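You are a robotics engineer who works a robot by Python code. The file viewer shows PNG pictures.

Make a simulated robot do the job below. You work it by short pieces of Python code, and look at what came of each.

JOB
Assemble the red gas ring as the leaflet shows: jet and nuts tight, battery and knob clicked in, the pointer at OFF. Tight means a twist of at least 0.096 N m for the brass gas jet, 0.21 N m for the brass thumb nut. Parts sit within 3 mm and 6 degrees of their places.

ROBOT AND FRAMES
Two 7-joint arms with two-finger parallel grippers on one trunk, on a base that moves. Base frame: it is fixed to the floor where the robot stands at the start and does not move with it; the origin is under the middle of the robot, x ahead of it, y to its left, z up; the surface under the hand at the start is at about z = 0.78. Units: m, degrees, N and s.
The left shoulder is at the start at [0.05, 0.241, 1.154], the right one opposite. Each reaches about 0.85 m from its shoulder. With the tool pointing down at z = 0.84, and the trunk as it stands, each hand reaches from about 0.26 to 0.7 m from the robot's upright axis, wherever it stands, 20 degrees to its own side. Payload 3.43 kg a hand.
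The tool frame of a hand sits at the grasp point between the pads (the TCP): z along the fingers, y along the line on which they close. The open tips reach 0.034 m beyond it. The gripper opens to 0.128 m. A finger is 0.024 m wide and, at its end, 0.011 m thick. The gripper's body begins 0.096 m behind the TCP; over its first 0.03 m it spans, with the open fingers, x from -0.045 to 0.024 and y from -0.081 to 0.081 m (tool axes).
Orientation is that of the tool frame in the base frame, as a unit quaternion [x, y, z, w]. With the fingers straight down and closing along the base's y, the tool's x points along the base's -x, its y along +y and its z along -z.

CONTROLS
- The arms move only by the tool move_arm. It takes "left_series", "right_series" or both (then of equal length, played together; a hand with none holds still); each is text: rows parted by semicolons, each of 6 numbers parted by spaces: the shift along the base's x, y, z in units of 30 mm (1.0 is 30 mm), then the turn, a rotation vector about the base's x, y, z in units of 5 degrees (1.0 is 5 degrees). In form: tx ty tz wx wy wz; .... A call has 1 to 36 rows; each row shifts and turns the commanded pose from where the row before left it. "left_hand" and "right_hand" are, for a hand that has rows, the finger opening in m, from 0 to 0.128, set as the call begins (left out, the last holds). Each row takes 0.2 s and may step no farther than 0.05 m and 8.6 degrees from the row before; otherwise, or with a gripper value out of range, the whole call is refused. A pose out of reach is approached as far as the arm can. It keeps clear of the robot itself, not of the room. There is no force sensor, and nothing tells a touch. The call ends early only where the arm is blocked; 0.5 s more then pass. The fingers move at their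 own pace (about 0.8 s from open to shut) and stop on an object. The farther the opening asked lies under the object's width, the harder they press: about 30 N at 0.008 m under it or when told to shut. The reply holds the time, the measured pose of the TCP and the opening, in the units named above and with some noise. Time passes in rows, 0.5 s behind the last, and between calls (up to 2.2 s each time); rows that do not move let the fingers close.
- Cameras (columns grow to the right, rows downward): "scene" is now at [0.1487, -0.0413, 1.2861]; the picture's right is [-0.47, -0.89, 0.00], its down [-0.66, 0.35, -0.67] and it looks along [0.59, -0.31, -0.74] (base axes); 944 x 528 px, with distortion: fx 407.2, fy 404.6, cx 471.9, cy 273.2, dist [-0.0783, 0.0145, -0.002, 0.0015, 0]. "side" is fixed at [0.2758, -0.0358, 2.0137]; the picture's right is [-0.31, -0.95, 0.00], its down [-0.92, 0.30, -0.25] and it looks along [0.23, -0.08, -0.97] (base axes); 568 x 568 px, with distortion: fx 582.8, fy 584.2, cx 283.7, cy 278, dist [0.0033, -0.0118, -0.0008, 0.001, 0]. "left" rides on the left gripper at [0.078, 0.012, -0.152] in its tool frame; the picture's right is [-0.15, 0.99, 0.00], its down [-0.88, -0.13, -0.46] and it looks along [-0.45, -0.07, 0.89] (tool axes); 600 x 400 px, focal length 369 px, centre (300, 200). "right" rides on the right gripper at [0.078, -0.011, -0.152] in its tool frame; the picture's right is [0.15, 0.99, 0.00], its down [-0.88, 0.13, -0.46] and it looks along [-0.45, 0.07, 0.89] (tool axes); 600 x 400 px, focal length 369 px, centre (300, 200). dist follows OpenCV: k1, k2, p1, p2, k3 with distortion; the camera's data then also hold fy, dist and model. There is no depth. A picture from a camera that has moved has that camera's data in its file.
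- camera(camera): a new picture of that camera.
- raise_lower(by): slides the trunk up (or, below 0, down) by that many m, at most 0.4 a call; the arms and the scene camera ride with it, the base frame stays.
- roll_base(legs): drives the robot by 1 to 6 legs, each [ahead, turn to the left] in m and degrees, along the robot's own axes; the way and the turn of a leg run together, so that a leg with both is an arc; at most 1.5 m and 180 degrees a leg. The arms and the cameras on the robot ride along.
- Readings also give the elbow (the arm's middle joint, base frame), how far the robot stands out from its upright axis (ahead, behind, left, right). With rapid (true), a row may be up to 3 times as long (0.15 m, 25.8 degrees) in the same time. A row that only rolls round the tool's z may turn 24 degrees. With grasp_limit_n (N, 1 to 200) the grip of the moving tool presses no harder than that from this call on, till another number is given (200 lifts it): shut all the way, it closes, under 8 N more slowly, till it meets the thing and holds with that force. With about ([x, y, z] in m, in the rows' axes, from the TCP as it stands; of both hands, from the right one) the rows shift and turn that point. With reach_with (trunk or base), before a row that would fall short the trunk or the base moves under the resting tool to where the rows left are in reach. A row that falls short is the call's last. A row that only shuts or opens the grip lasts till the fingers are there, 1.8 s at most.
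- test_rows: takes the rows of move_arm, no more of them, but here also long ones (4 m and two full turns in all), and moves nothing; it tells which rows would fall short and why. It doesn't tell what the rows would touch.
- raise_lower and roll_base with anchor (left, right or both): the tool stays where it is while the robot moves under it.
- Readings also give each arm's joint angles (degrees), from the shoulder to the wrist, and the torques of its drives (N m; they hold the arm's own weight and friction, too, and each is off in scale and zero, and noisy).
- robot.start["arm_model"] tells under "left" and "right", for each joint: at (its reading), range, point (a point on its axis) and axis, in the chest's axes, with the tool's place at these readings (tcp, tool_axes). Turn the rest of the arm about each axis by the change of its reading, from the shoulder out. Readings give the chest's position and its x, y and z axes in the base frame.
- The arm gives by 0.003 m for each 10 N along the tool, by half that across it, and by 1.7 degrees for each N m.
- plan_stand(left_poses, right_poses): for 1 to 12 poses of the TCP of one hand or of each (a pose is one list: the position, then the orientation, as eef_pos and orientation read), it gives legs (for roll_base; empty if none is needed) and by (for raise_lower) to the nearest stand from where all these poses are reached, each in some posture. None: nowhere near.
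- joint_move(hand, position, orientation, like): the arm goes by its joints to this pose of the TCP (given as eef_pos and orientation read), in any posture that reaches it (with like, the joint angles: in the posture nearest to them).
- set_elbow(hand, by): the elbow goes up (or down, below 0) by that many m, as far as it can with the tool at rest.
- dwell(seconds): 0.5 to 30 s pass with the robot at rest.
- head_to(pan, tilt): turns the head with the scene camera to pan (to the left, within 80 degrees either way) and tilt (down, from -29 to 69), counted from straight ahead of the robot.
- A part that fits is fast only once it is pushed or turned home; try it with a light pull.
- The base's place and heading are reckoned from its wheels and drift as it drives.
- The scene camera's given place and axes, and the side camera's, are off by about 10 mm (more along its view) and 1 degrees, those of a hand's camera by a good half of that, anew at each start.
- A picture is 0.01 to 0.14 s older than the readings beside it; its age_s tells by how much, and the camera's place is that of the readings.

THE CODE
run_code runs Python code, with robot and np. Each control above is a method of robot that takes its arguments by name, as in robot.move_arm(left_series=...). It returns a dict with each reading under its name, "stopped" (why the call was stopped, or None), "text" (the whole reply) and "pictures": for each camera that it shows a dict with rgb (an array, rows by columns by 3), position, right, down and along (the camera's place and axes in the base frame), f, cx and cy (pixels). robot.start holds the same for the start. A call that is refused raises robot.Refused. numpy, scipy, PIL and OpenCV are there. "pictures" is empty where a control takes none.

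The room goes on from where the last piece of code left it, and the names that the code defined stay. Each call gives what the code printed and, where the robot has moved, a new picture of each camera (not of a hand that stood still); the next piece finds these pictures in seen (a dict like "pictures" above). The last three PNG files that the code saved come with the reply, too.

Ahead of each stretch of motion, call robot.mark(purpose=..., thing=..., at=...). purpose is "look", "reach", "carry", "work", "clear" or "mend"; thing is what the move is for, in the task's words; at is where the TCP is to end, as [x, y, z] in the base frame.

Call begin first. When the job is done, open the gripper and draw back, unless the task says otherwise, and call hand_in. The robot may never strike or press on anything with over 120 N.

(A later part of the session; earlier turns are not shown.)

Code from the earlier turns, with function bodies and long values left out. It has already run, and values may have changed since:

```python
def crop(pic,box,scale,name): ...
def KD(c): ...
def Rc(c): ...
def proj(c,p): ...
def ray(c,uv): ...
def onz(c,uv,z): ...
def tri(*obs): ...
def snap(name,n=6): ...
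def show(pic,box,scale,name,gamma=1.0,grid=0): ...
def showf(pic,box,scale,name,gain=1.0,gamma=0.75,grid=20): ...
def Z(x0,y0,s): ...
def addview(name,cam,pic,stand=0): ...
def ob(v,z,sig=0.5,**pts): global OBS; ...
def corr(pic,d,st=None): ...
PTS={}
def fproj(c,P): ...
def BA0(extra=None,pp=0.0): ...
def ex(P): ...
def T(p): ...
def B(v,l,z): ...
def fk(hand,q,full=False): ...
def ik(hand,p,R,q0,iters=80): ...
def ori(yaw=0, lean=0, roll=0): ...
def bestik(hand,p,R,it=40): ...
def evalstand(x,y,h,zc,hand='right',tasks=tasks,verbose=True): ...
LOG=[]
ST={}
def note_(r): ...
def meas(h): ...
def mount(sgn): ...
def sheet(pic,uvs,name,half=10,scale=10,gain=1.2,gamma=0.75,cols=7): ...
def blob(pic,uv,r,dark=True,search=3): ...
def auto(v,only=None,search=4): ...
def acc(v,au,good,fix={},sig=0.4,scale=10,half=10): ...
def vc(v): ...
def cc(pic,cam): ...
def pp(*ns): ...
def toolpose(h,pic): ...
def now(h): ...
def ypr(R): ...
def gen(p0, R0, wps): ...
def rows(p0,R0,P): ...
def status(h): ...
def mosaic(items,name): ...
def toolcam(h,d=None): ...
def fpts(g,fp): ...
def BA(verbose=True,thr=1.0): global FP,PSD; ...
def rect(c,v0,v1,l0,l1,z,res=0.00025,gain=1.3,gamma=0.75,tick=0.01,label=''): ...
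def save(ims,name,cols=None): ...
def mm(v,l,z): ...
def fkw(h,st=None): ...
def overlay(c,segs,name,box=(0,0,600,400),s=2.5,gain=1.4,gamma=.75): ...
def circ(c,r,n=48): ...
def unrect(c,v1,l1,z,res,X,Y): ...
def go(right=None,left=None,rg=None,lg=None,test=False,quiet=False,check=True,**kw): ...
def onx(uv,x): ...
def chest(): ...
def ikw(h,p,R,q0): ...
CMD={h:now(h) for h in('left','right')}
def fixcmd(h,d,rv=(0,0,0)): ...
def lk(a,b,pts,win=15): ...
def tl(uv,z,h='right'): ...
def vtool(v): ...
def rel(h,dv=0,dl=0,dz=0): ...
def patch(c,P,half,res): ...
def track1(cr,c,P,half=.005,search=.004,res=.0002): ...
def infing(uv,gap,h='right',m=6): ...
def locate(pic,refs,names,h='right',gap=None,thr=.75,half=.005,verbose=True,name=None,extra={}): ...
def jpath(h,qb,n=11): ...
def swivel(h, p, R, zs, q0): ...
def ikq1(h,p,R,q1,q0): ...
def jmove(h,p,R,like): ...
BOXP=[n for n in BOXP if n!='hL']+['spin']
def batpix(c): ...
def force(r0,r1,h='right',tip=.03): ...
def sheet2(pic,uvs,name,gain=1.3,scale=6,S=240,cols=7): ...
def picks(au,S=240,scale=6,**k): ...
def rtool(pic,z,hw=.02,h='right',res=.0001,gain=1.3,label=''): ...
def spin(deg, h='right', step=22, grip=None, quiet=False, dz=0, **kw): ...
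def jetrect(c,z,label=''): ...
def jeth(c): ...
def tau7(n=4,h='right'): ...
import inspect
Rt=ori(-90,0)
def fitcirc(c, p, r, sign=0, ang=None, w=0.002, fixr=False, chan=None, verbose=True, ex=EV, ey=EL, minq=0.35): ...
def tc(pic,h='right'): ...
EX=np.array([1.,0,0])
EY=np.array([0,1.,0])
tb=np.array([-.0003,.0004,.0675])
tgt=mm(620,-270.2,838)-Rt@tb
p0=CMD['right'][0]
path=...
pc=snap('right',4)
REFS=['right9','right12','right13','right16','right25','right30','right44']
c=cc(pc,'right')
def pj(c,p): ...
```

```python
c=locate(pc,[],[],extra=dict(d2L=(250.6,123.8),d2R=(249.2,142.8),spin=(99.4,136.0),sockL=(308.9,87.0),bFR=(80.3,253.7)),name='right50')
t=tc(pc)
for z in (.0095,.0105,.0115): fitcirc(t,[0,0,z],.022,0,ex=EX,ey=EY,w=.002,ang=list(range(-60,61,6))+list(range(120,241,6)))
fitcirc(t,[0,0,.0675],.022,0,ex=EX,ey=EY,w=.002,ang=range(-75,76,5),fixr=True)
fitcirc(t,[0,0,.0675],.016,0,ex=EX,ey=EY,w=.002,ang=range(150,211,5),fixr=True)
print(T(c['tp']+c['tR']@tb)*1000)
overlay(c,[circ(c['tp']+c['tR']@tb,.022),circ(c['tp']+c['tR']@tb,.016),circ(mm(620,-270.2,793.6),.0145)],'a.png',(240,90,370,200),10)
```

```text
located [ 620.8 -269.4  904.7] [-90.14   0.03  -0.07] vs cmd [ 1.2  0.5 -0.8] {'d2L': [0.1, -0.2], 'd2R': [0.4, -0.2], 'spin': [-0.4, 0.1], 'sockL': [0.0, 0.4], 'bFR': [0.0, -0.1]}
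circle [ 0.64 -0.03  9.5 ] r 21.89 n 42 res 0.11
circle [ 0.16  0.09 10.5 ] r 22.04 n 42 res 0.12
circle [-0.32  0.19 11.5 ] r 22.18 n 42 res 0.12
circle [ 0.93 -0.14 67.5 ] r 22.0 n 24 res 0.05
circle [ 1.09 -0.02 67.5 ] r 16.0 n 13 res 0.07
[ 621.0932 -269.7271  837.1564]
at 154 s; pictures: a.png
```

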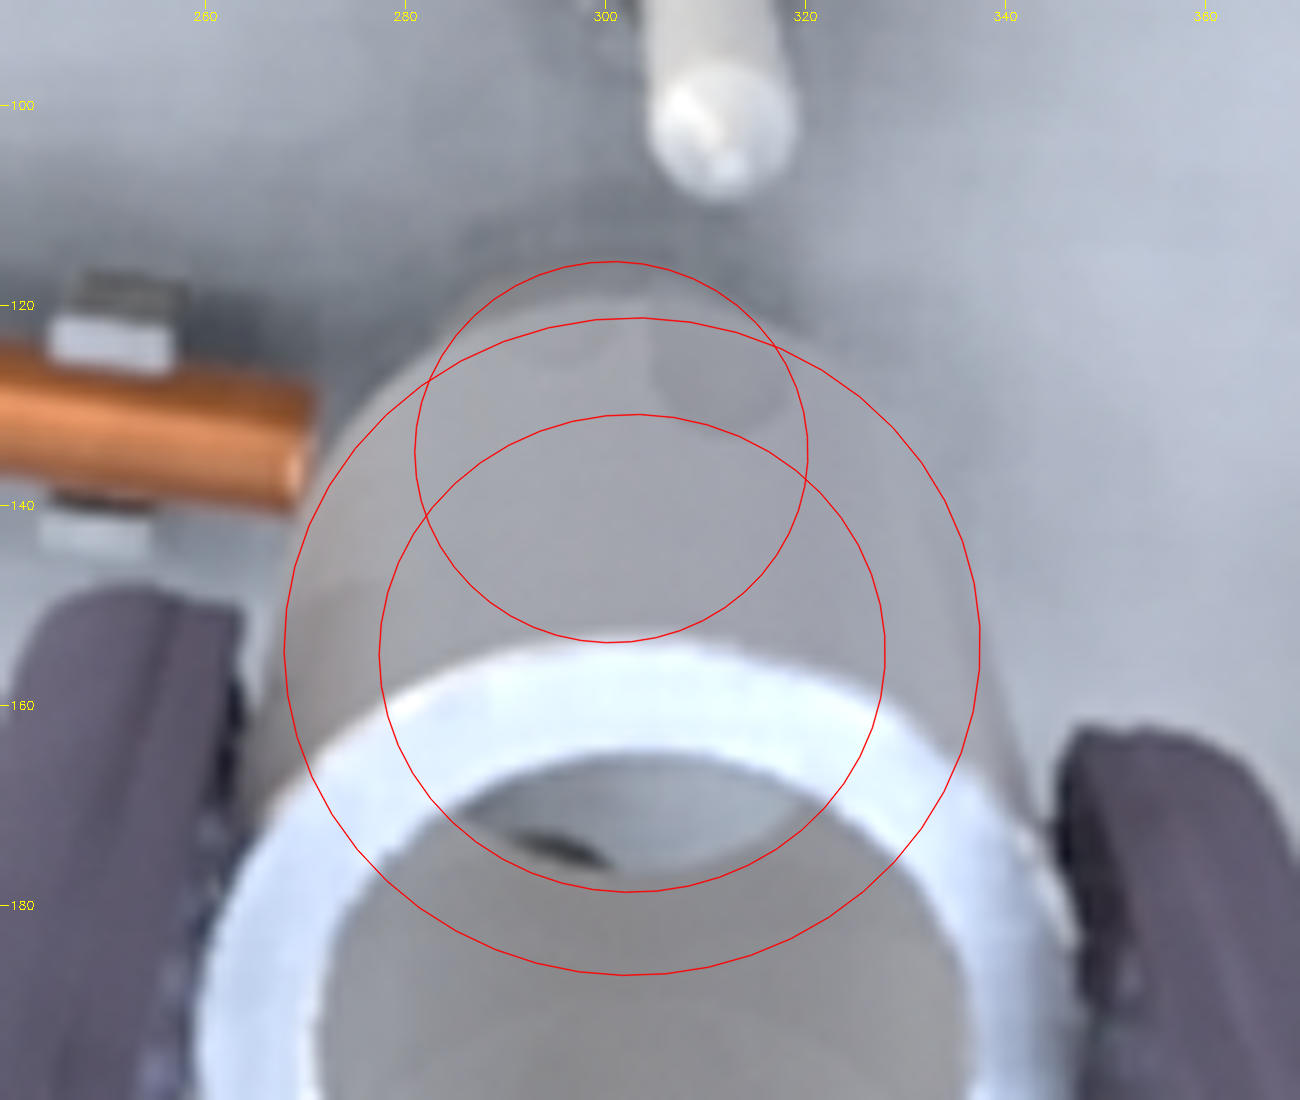

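```python
r0=LOG[-1]
go(right=[(rel('right',-.4,-1.5,-8),None,.008),(rel('right',-.4,-1.5,-25),None,.009),(rel('right',-.4,-1.5,-33),None,.004)])
print(force(r0,LOG[-1]))
pd=snap('right',4)
t=tc(pd); fitcirc(t,[0,0,.0102],.022,0,ex=EX,ey=EY,w=.002,ang=list(range(-60,61,6))+list(range(120,241,6)))
c=locate(pd,['right50'],['d2L','d2R','spin','sockL','bFR'])
showf(pd,(220,80,380,240),8,'a.png',1.2)
```

```text
right TCP [ 621.  -271.9  872.7] ypr [-90.1   0.2  -0. ] err [ 1.8 -0.5  0.2] [-0.16  0.04 -0.11] read-cam [-1.7  0.7 -0.9] gap 0.0436 
   q [60.5, 92.1, -70.7, 105.3, -91.7, 79.9, -51.7] tau [7.03, 5.43, 7.07, 0.18, -0.01, -0.03, 0.11] t 155.7
[-0.2  0.1  0.2]
circle [ 0.38  0.06 10.2 ] r 21.98 n 42 res 0.12
located [ 620.4 -270.8  872.4] [-90.21   0.12  -0.04] vs cmd [ 1.2  0.6 -0.1] {'d2L': [0.1, 0.1], 'spin': [0.2, 0.4], 'sockL': [0.1, -0.1], 'bFR': [-5.7, -1.2]}
at 156 s; pictures: scene, right, side, a.png
```

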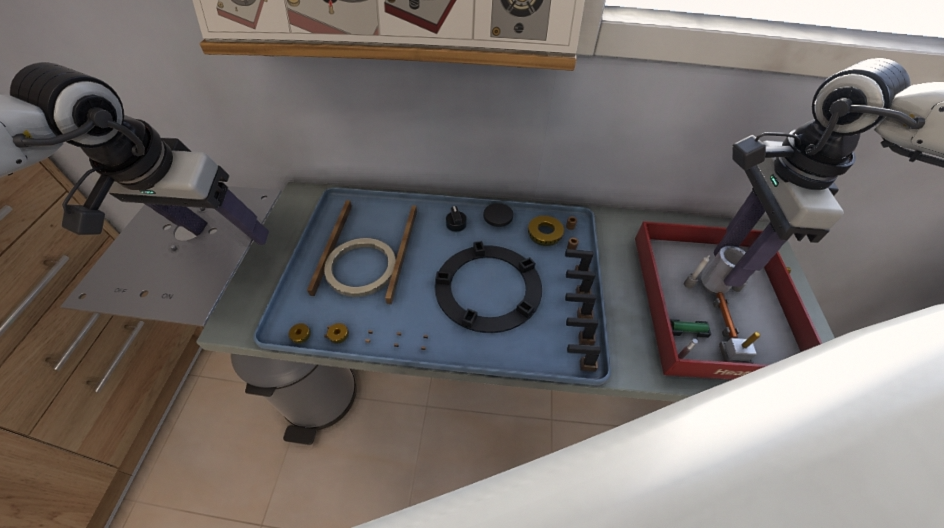

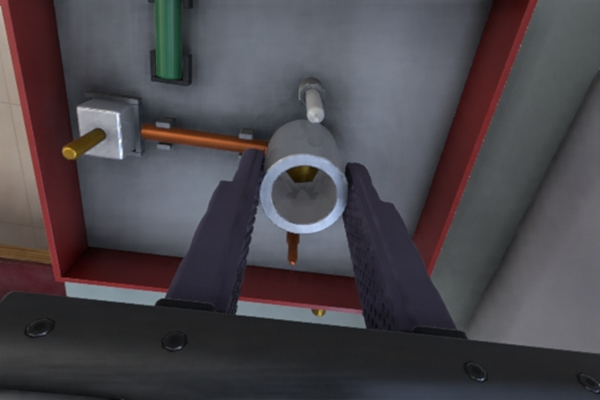

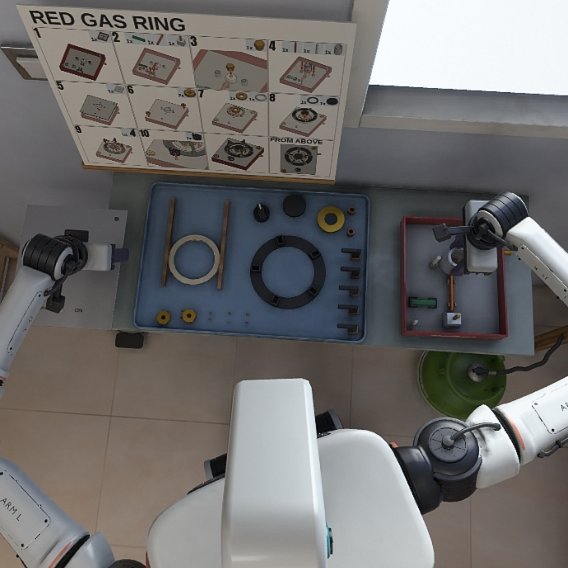

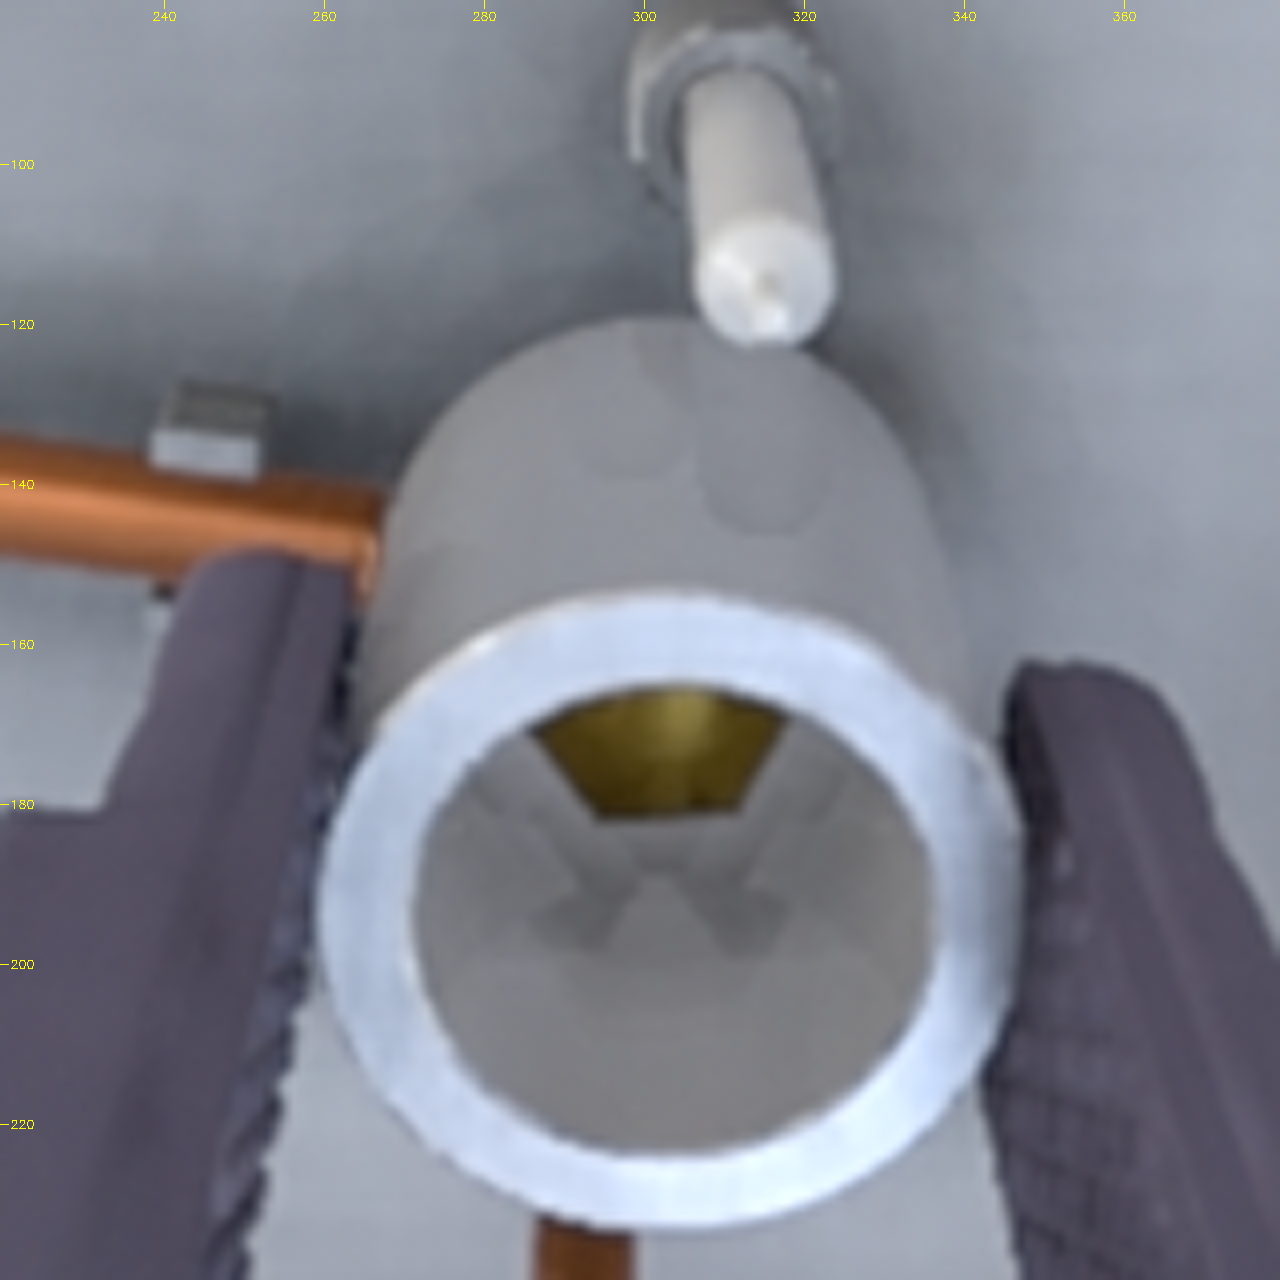

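```python
r0=LOG[-1]
go(right=[(rel('right',0,0,-8),None,.004),(rel('right',0,0,-12),None,.002)])
print(force(r0,LOG[-1]))
pe=snap('right',4)
t=tc(pe); fitcirc(t,[0,0,.0102],.022,0,ex=EX,ey=EY,w=.002,ang=list(range(-60,61,6))+list(range(120,241,6)))
c=locate(pe,['right50'],['d2L','d2R','spin','sockL'])
print(T(c['tp']+c['tR']@[.0004,0,.0102])*1000)
```

```text
right TCP [ 619.  -270.9  861.2] ypr [-90.1   0.1  -0.1] err [-0.2  0.5  0.7] [-0.12  0.13 -0.06] read-cam [-0.4 -0.4 -1.6] gap 0.0436 
   q [59.4, 91.8, -71.6, 105.1, -92.3, 78.0, -51.6] tau [6.2, 5.02, 6.61, -0.12, -0.11, -0.16, 0.06] t 156.7
[-0.7  0.1  2.8]
circle [ 0.34  0.04 10.2 ] r 21.98 n 42 res 0.13
located [ 620.  -270.5  861.1] [-90.07   0.11  -0.11] vs cmd [0.8 0.9 0.6] {'spin': [-0.0, -0.1], 'sockL': [0.1, 0.1]}
[ 619.9679 -270.121   850.9425]
at 157 s; pictures: scene, right, side
```

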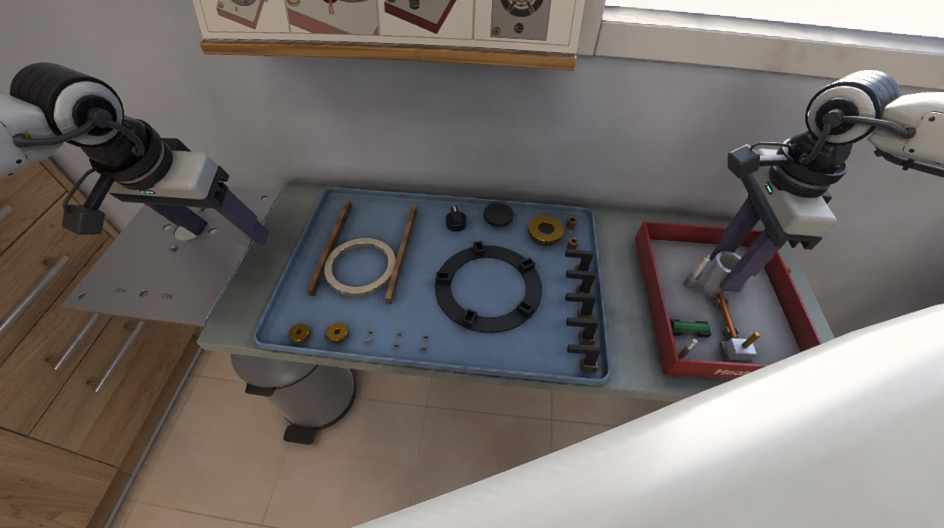

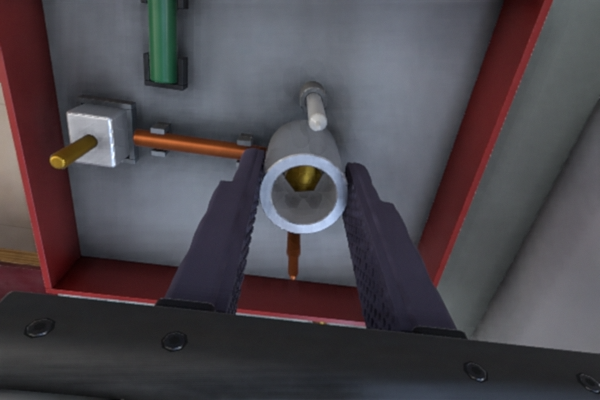

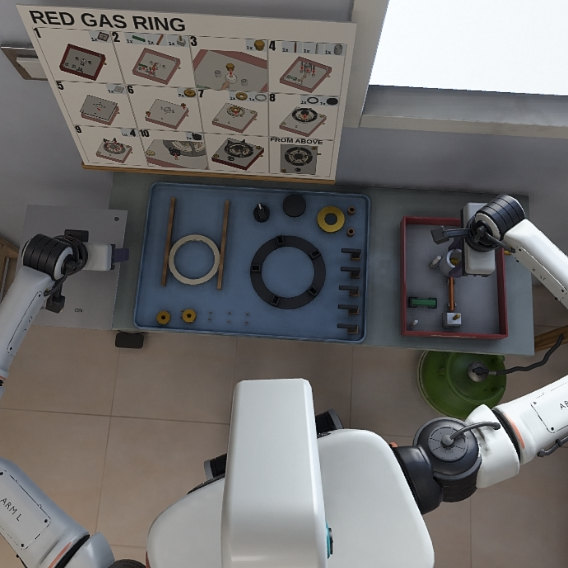

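```python
PTS['tubeT']=mm(620,-270.1,851)
Rg=CMD['left'][1]; print(T(CMD['left'][0])*1000,ypr(Rg))
pl=snap('left',3); showf(pl,(0,0,600,400),2,'a.png',1.2)
pL=mm(598.9,223.8,823.5)
go(left=[(mm(597,290,880),None,.04),(pL+mm(0,5,35),None,.03),(pL+mm(0,0,8),None,.012)],test=True)
p0=CMD['right'][0]
Rp=ori(-91,0)
go(right=[(p0+mm(0,0,60),None,.02),(mm(590,-150,935),None,.045),(mm(580,100,935),None,.045),(mm(607,285,900),Rp,.045),(mm(607,285,838),None,.03)],test=True)
go(right=[(p0+mm(0,0,60),None,.02),(mm(560,-150,935),None,.045),(mm(480,200,925),ori(-45),.045),(mm(480,335,900),ori(0),.045),(mm(480,335,822),None,.03)],test=True)
print(ST['left_elbow'] if 'left_elbow' in ST else [k for k in ST])
```

```text
[586.411  456.6493 890.7364] [-1.1491 18.0205 -0.0252]
11 rows every row is in reach
20 rows every row is in reach
24 rows every row is in reach
[0.4028, 0.4032, 1.156]
at 157 s; pictures: scene, side, a.png
```

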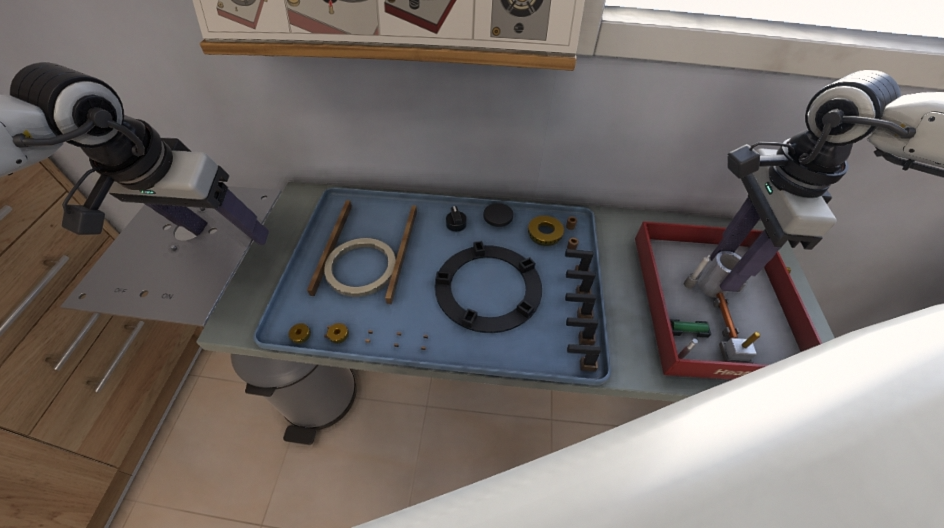

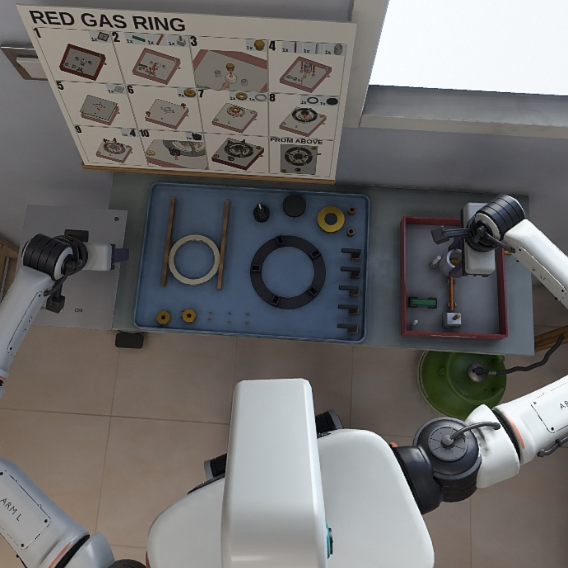

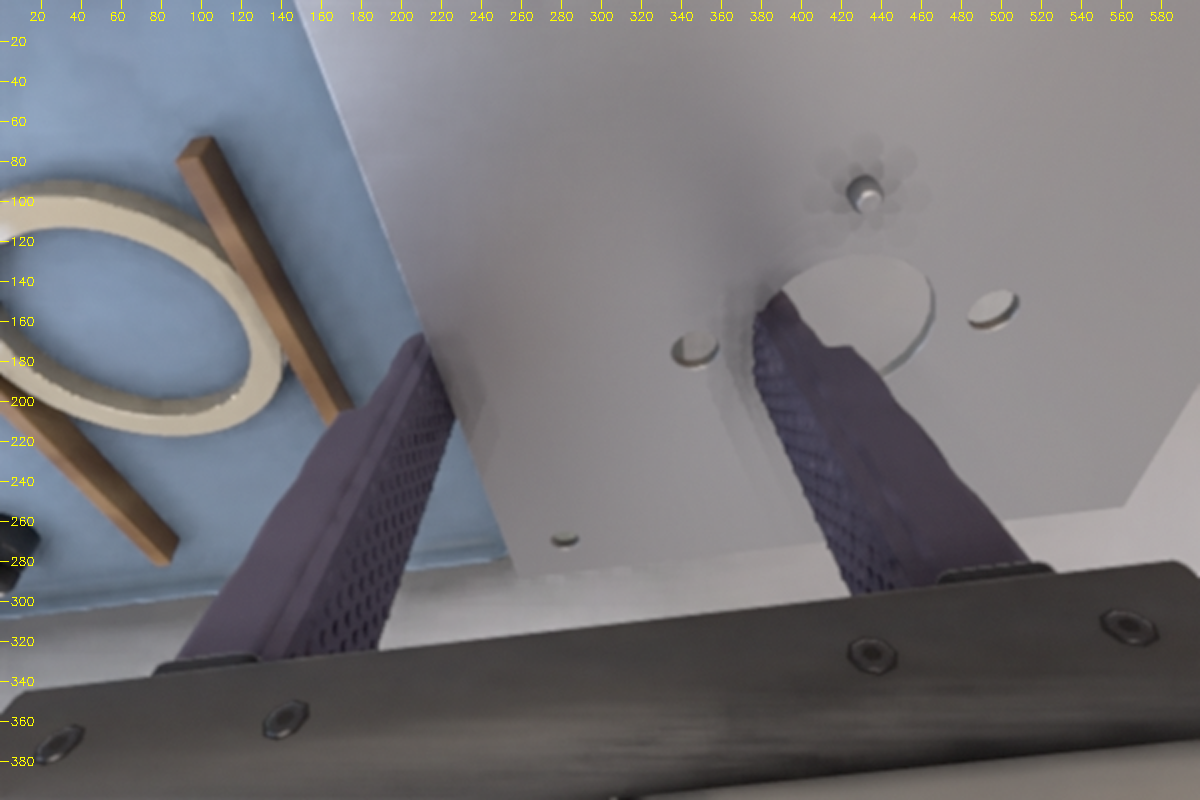

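```python
p0=CMD['right'][0]
robot.mark(purpose='clear',thing='mixing tube',at=(p0+mm(0,0,60)).tolist())
go(right=[('wait',2),(p0+mm(0,0,60),None,.02)],rg=.056,quiet=True)
pT=snap('right',4)
robot.mark(purpose='carry',thing='top plate',at=pL.tolist())
go(left=[(mm(597,290,880),None,.035),(pL+mm(0,5,35),None,.025),(pL+mm(0,0,8),None,.012)])
pl2=snap('left',3); s=snap('scene',3)
showf(pl2,(0,0,600,400),2,'a.png',1.2); showf(s,(200,130,520,380),5,'b.png',1.2); showf(pT,(0,0,600,400),2,'c.png',1.2)
```

```text
left TCP [599.3 225.1 831.6] ypr [-1.1 18.  -0.1] err [0.4 1.3 0.1] [-0.03  0.01  0.06] read-cam [ 0.  -1.4 -1.5] gap 0.0816 
   q [85.0, 6.2, -102.5, 75.9, -105.7, 63.9, -130.5] tau [24.7, 0.68, 7.0, -0.57, -0.72, -0.04, -0.18] t 161.2
at 161 s; pictures: scene, right, left, side, a.png, b.png, c.png
```

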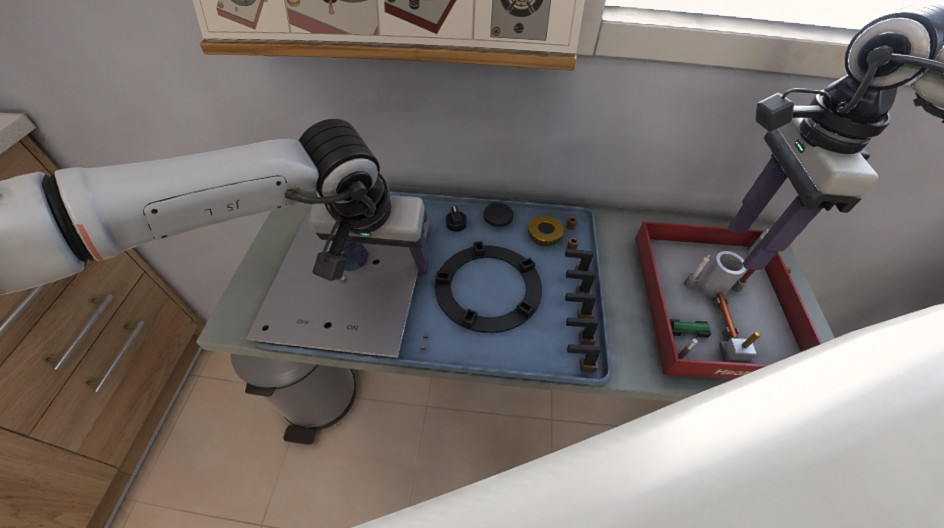

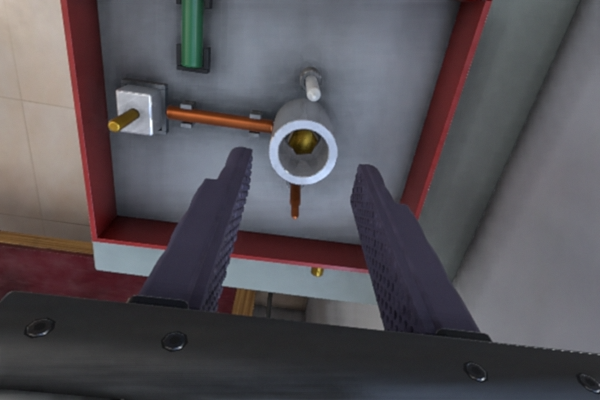

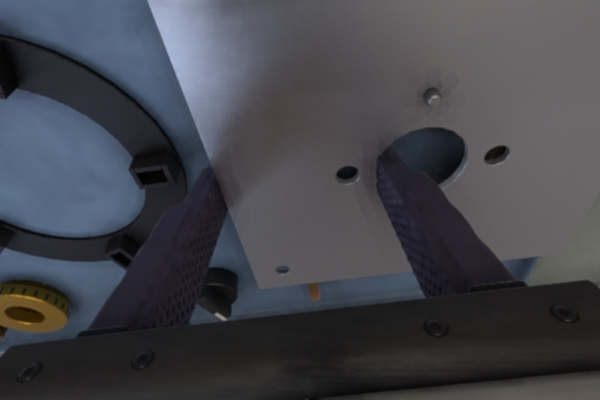

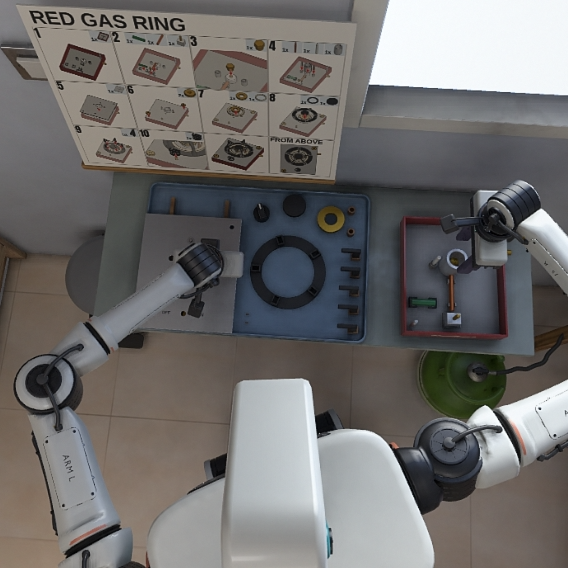

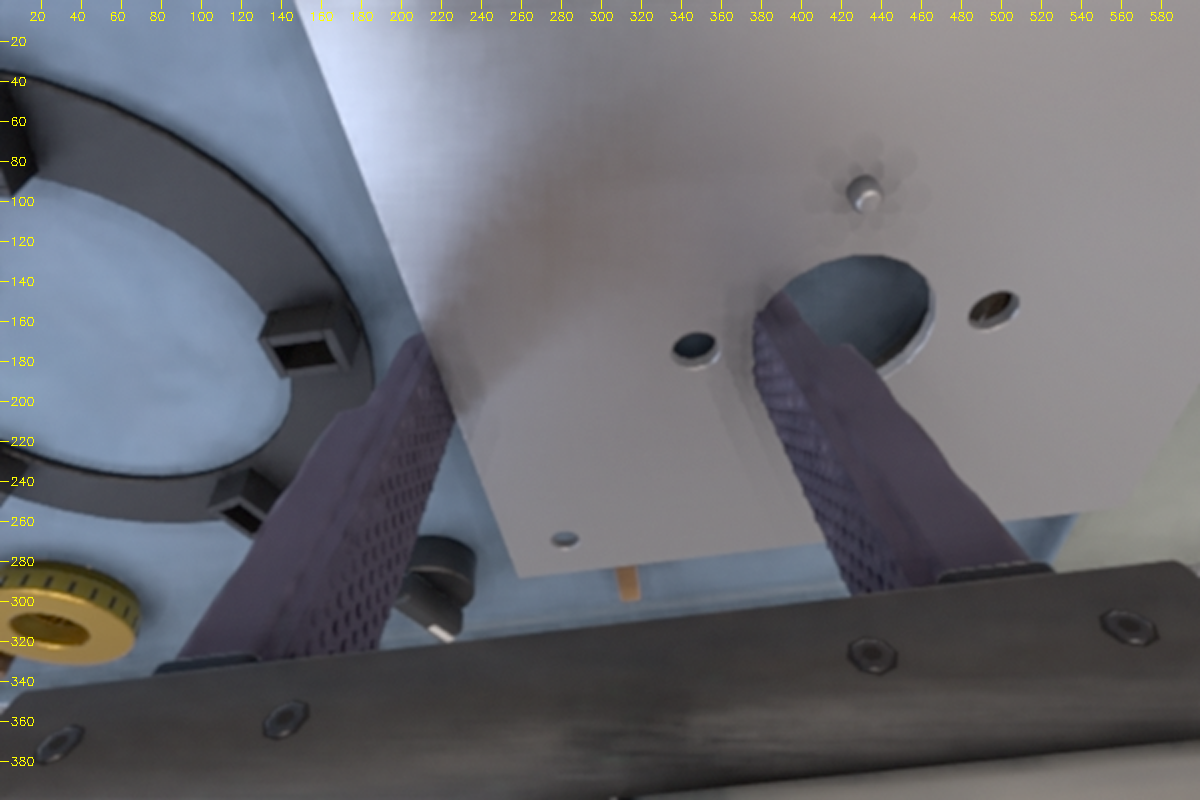

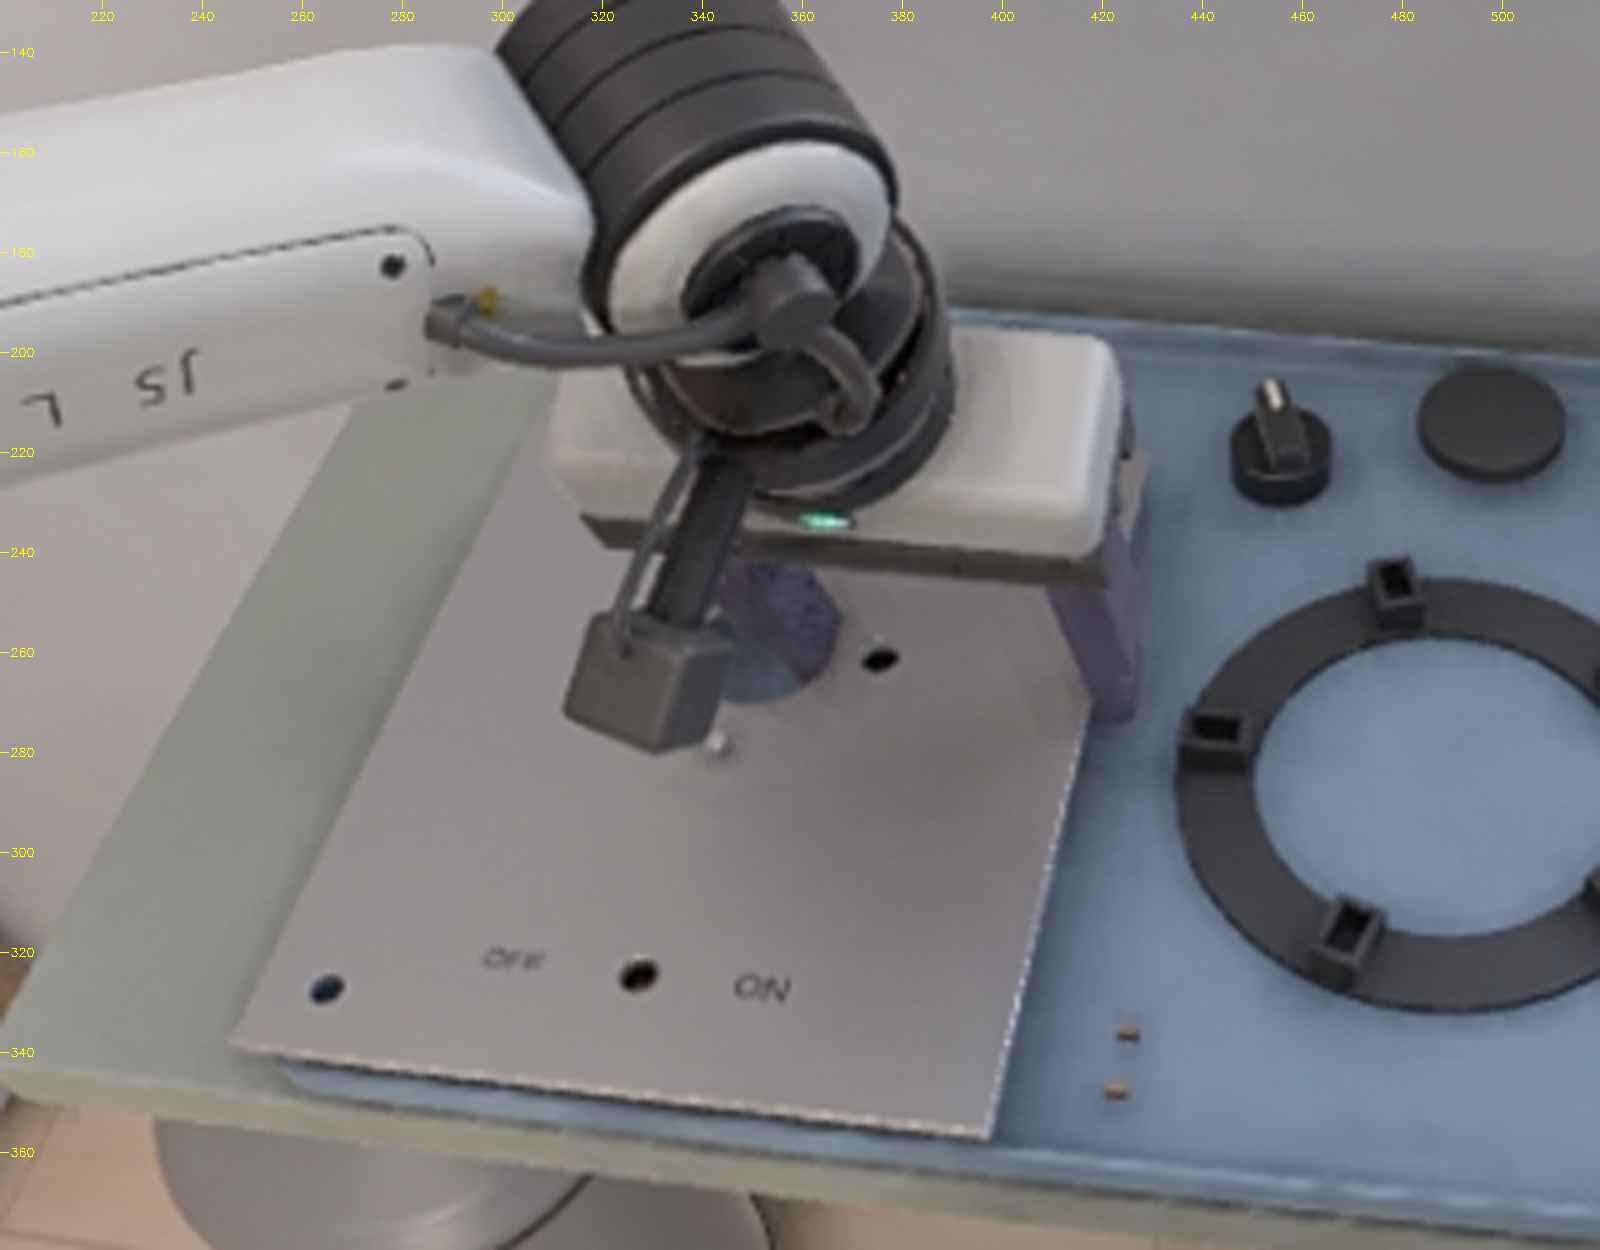

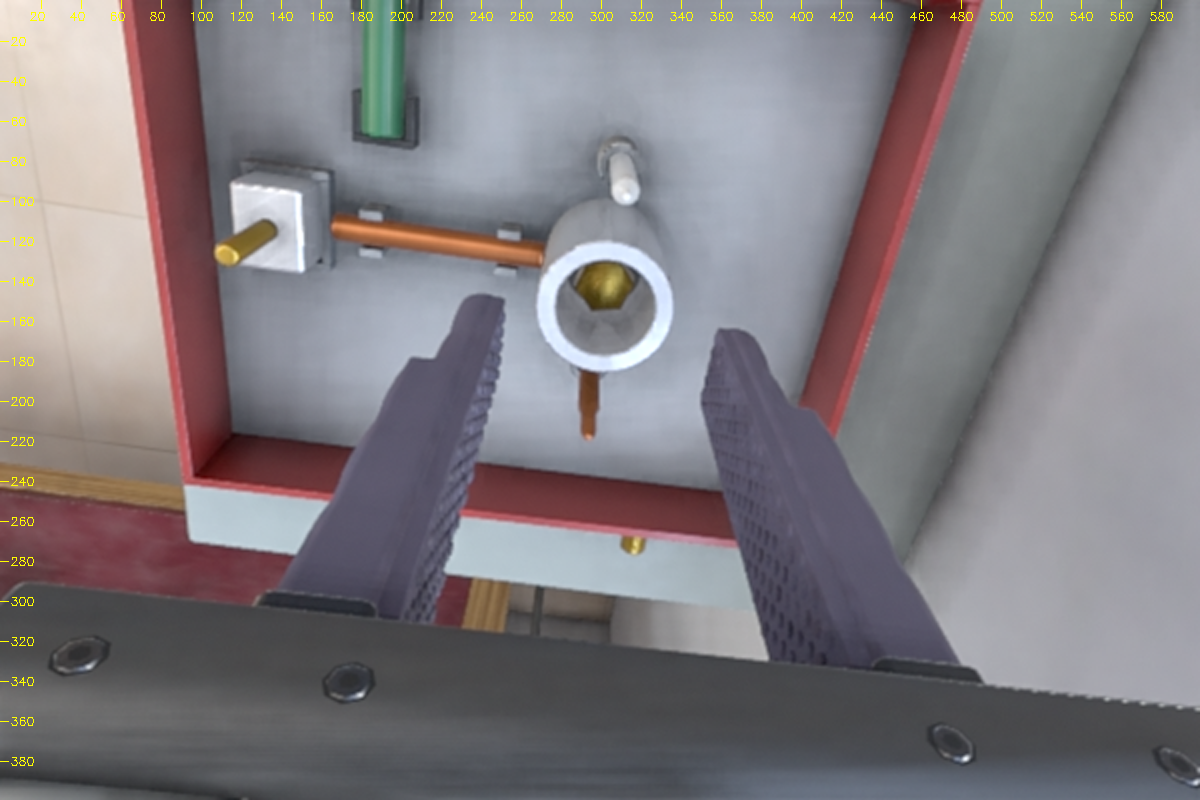

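```python
r0=LOG[-1]
go(left=[(pL+mm(0,0,-.3),None,.003)])
print(force(r0,LOG[-1],'left'))
pl3=snap('left',3)
mosaic([(pl2,(250,70,530,300),3,1.2),(pl3,(250,70,530,300),3,1.2)],'a.png')
pk=mm(500,545,945)
p0=CMD['left'][0]
lpath=[(p0-Rg[:,2]*.02,None,.01),(p0-Rg[:,2]*.06+mm(0,10,0),None,.03),(pk,None,.045)]
go(left=lpath,test=True)
```

```text
left TCP [599.3 223.9 824.1] ypr [-1.1 17.9  0. ] err [0.4 0.1 0.9] [0.06 0.09 0.06] read-cam [ 0.1 -1.  -0. ] gap 0.0816 
   q [84.2, 5.8, -102.9, 75.2, -106.1, 63.3, -130.5] tau [22.8, 0.31, 6.62, -0.78, -0.51, 0.13, -0.23] t 162.1
[-0.2  0.5  3.2]
12 rows every row is in reach
at 162 s; pictures: scene, left, side, a.png
```

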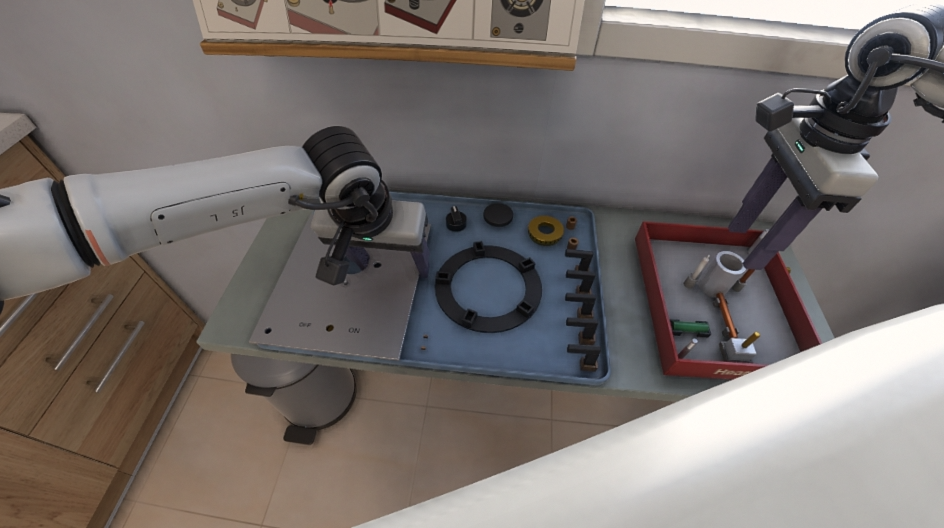

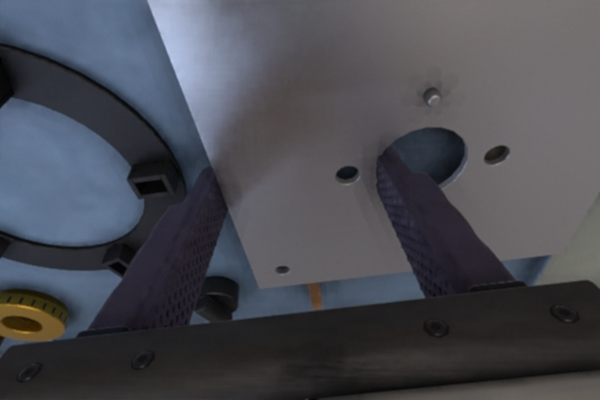

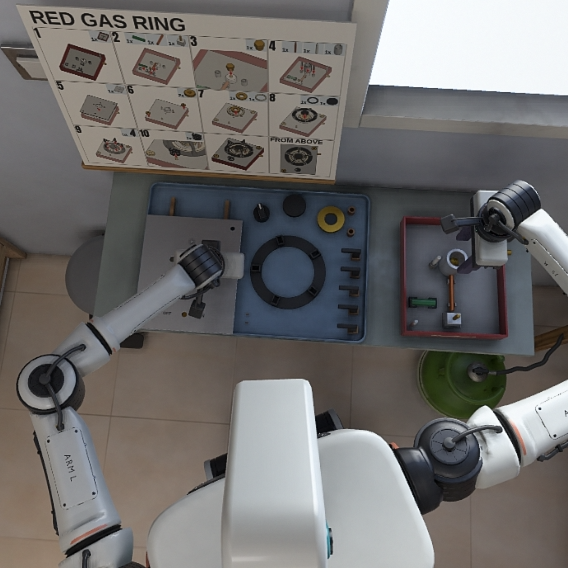

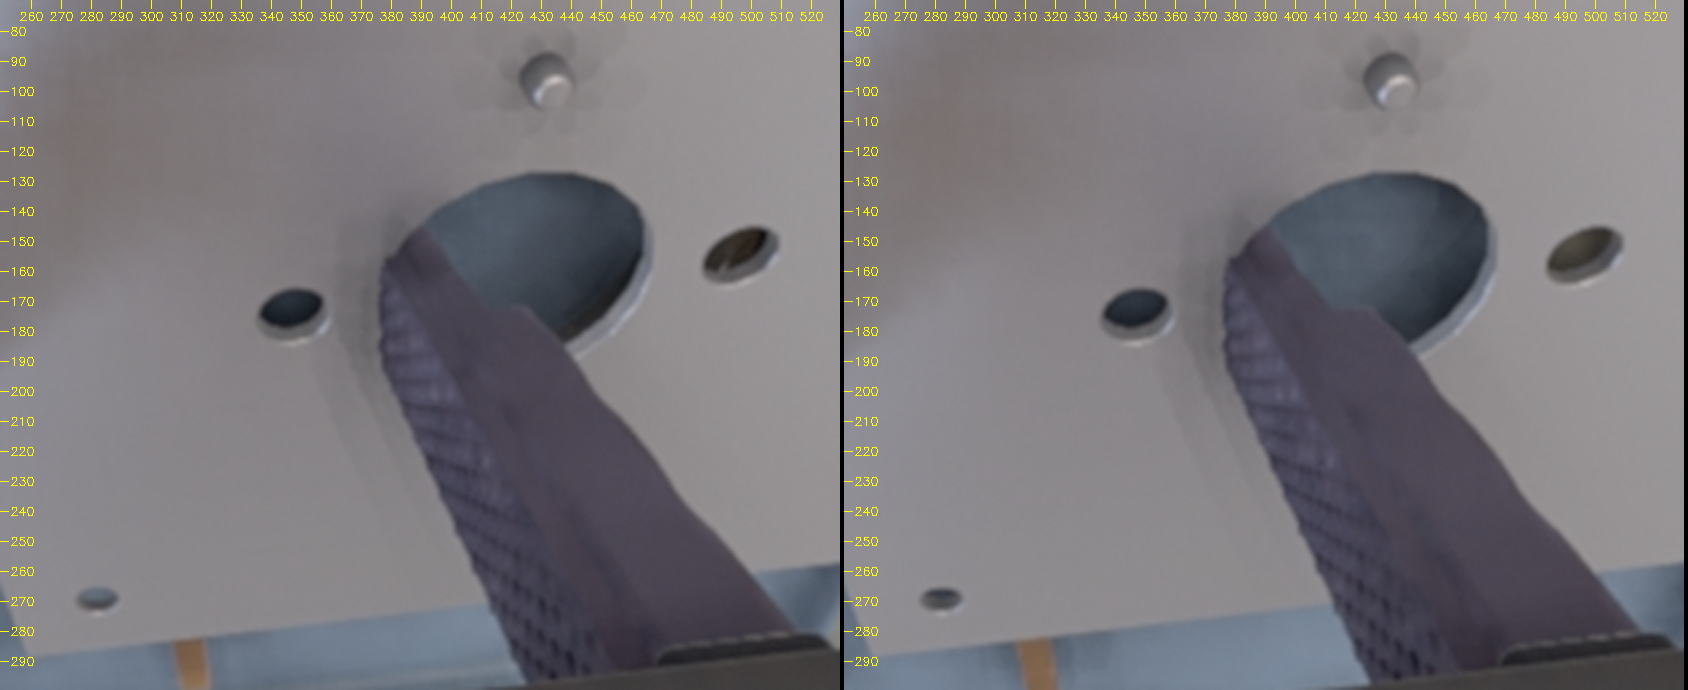

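```python
robot.mark(purpose='clear',thing='top plate',at=pk.tolist())
go(left=[('wait',2)]+lpath[:1],lg=.094,quiet=True)
robot.mark(purpose='reach',thing='top plate',at=mm(607,285,837.5).tolist())
go(left=lpath[1:],right=[(mm(605,-180,935),None,.035),(mm(585,100,935),None,.045),(mm(603,265,900),Rp,.042),(mm(607,285,862),None,.022)],rg=.104)
pa=snap('right',4)
showf(pa,(0,0,600,400),2.5,'a.png',1.2)
```

```text
right TCP [607.6 286.2 862.7] ypr [-91.1   0.3  -0.2] err [0.6 1.2 0.7] [-0.32  0.18 -0.14] read-cam [-3.3 -0.8 -1. ] gap 0.1035 
   q [78.7, -5.0, -78.6, 42.6, -106.6, 90.3, -17.7] tau [17.28, -0.84, 4.36, 1.92, -0.08, -0.06, 0.07] t 168.1
left TCP [499.1 545.6 945.2] ypr [-1.2 17.9  0.1] err [-0.9  0.6  0.2] [ 0.09  0.11 -0.04] read-cam [ 1.2 -0.3  0.1] gap 0.0935 
   q [95.6, 51.2, -96.7, 85.3, -89.0, 70.2, -171.5] tau [19.32, 0.93, 6.64, -1.12, -0.17, -0.21, -0.19] t 168.1
at 168 s; pictures: scene, right, left, side, a.png
```

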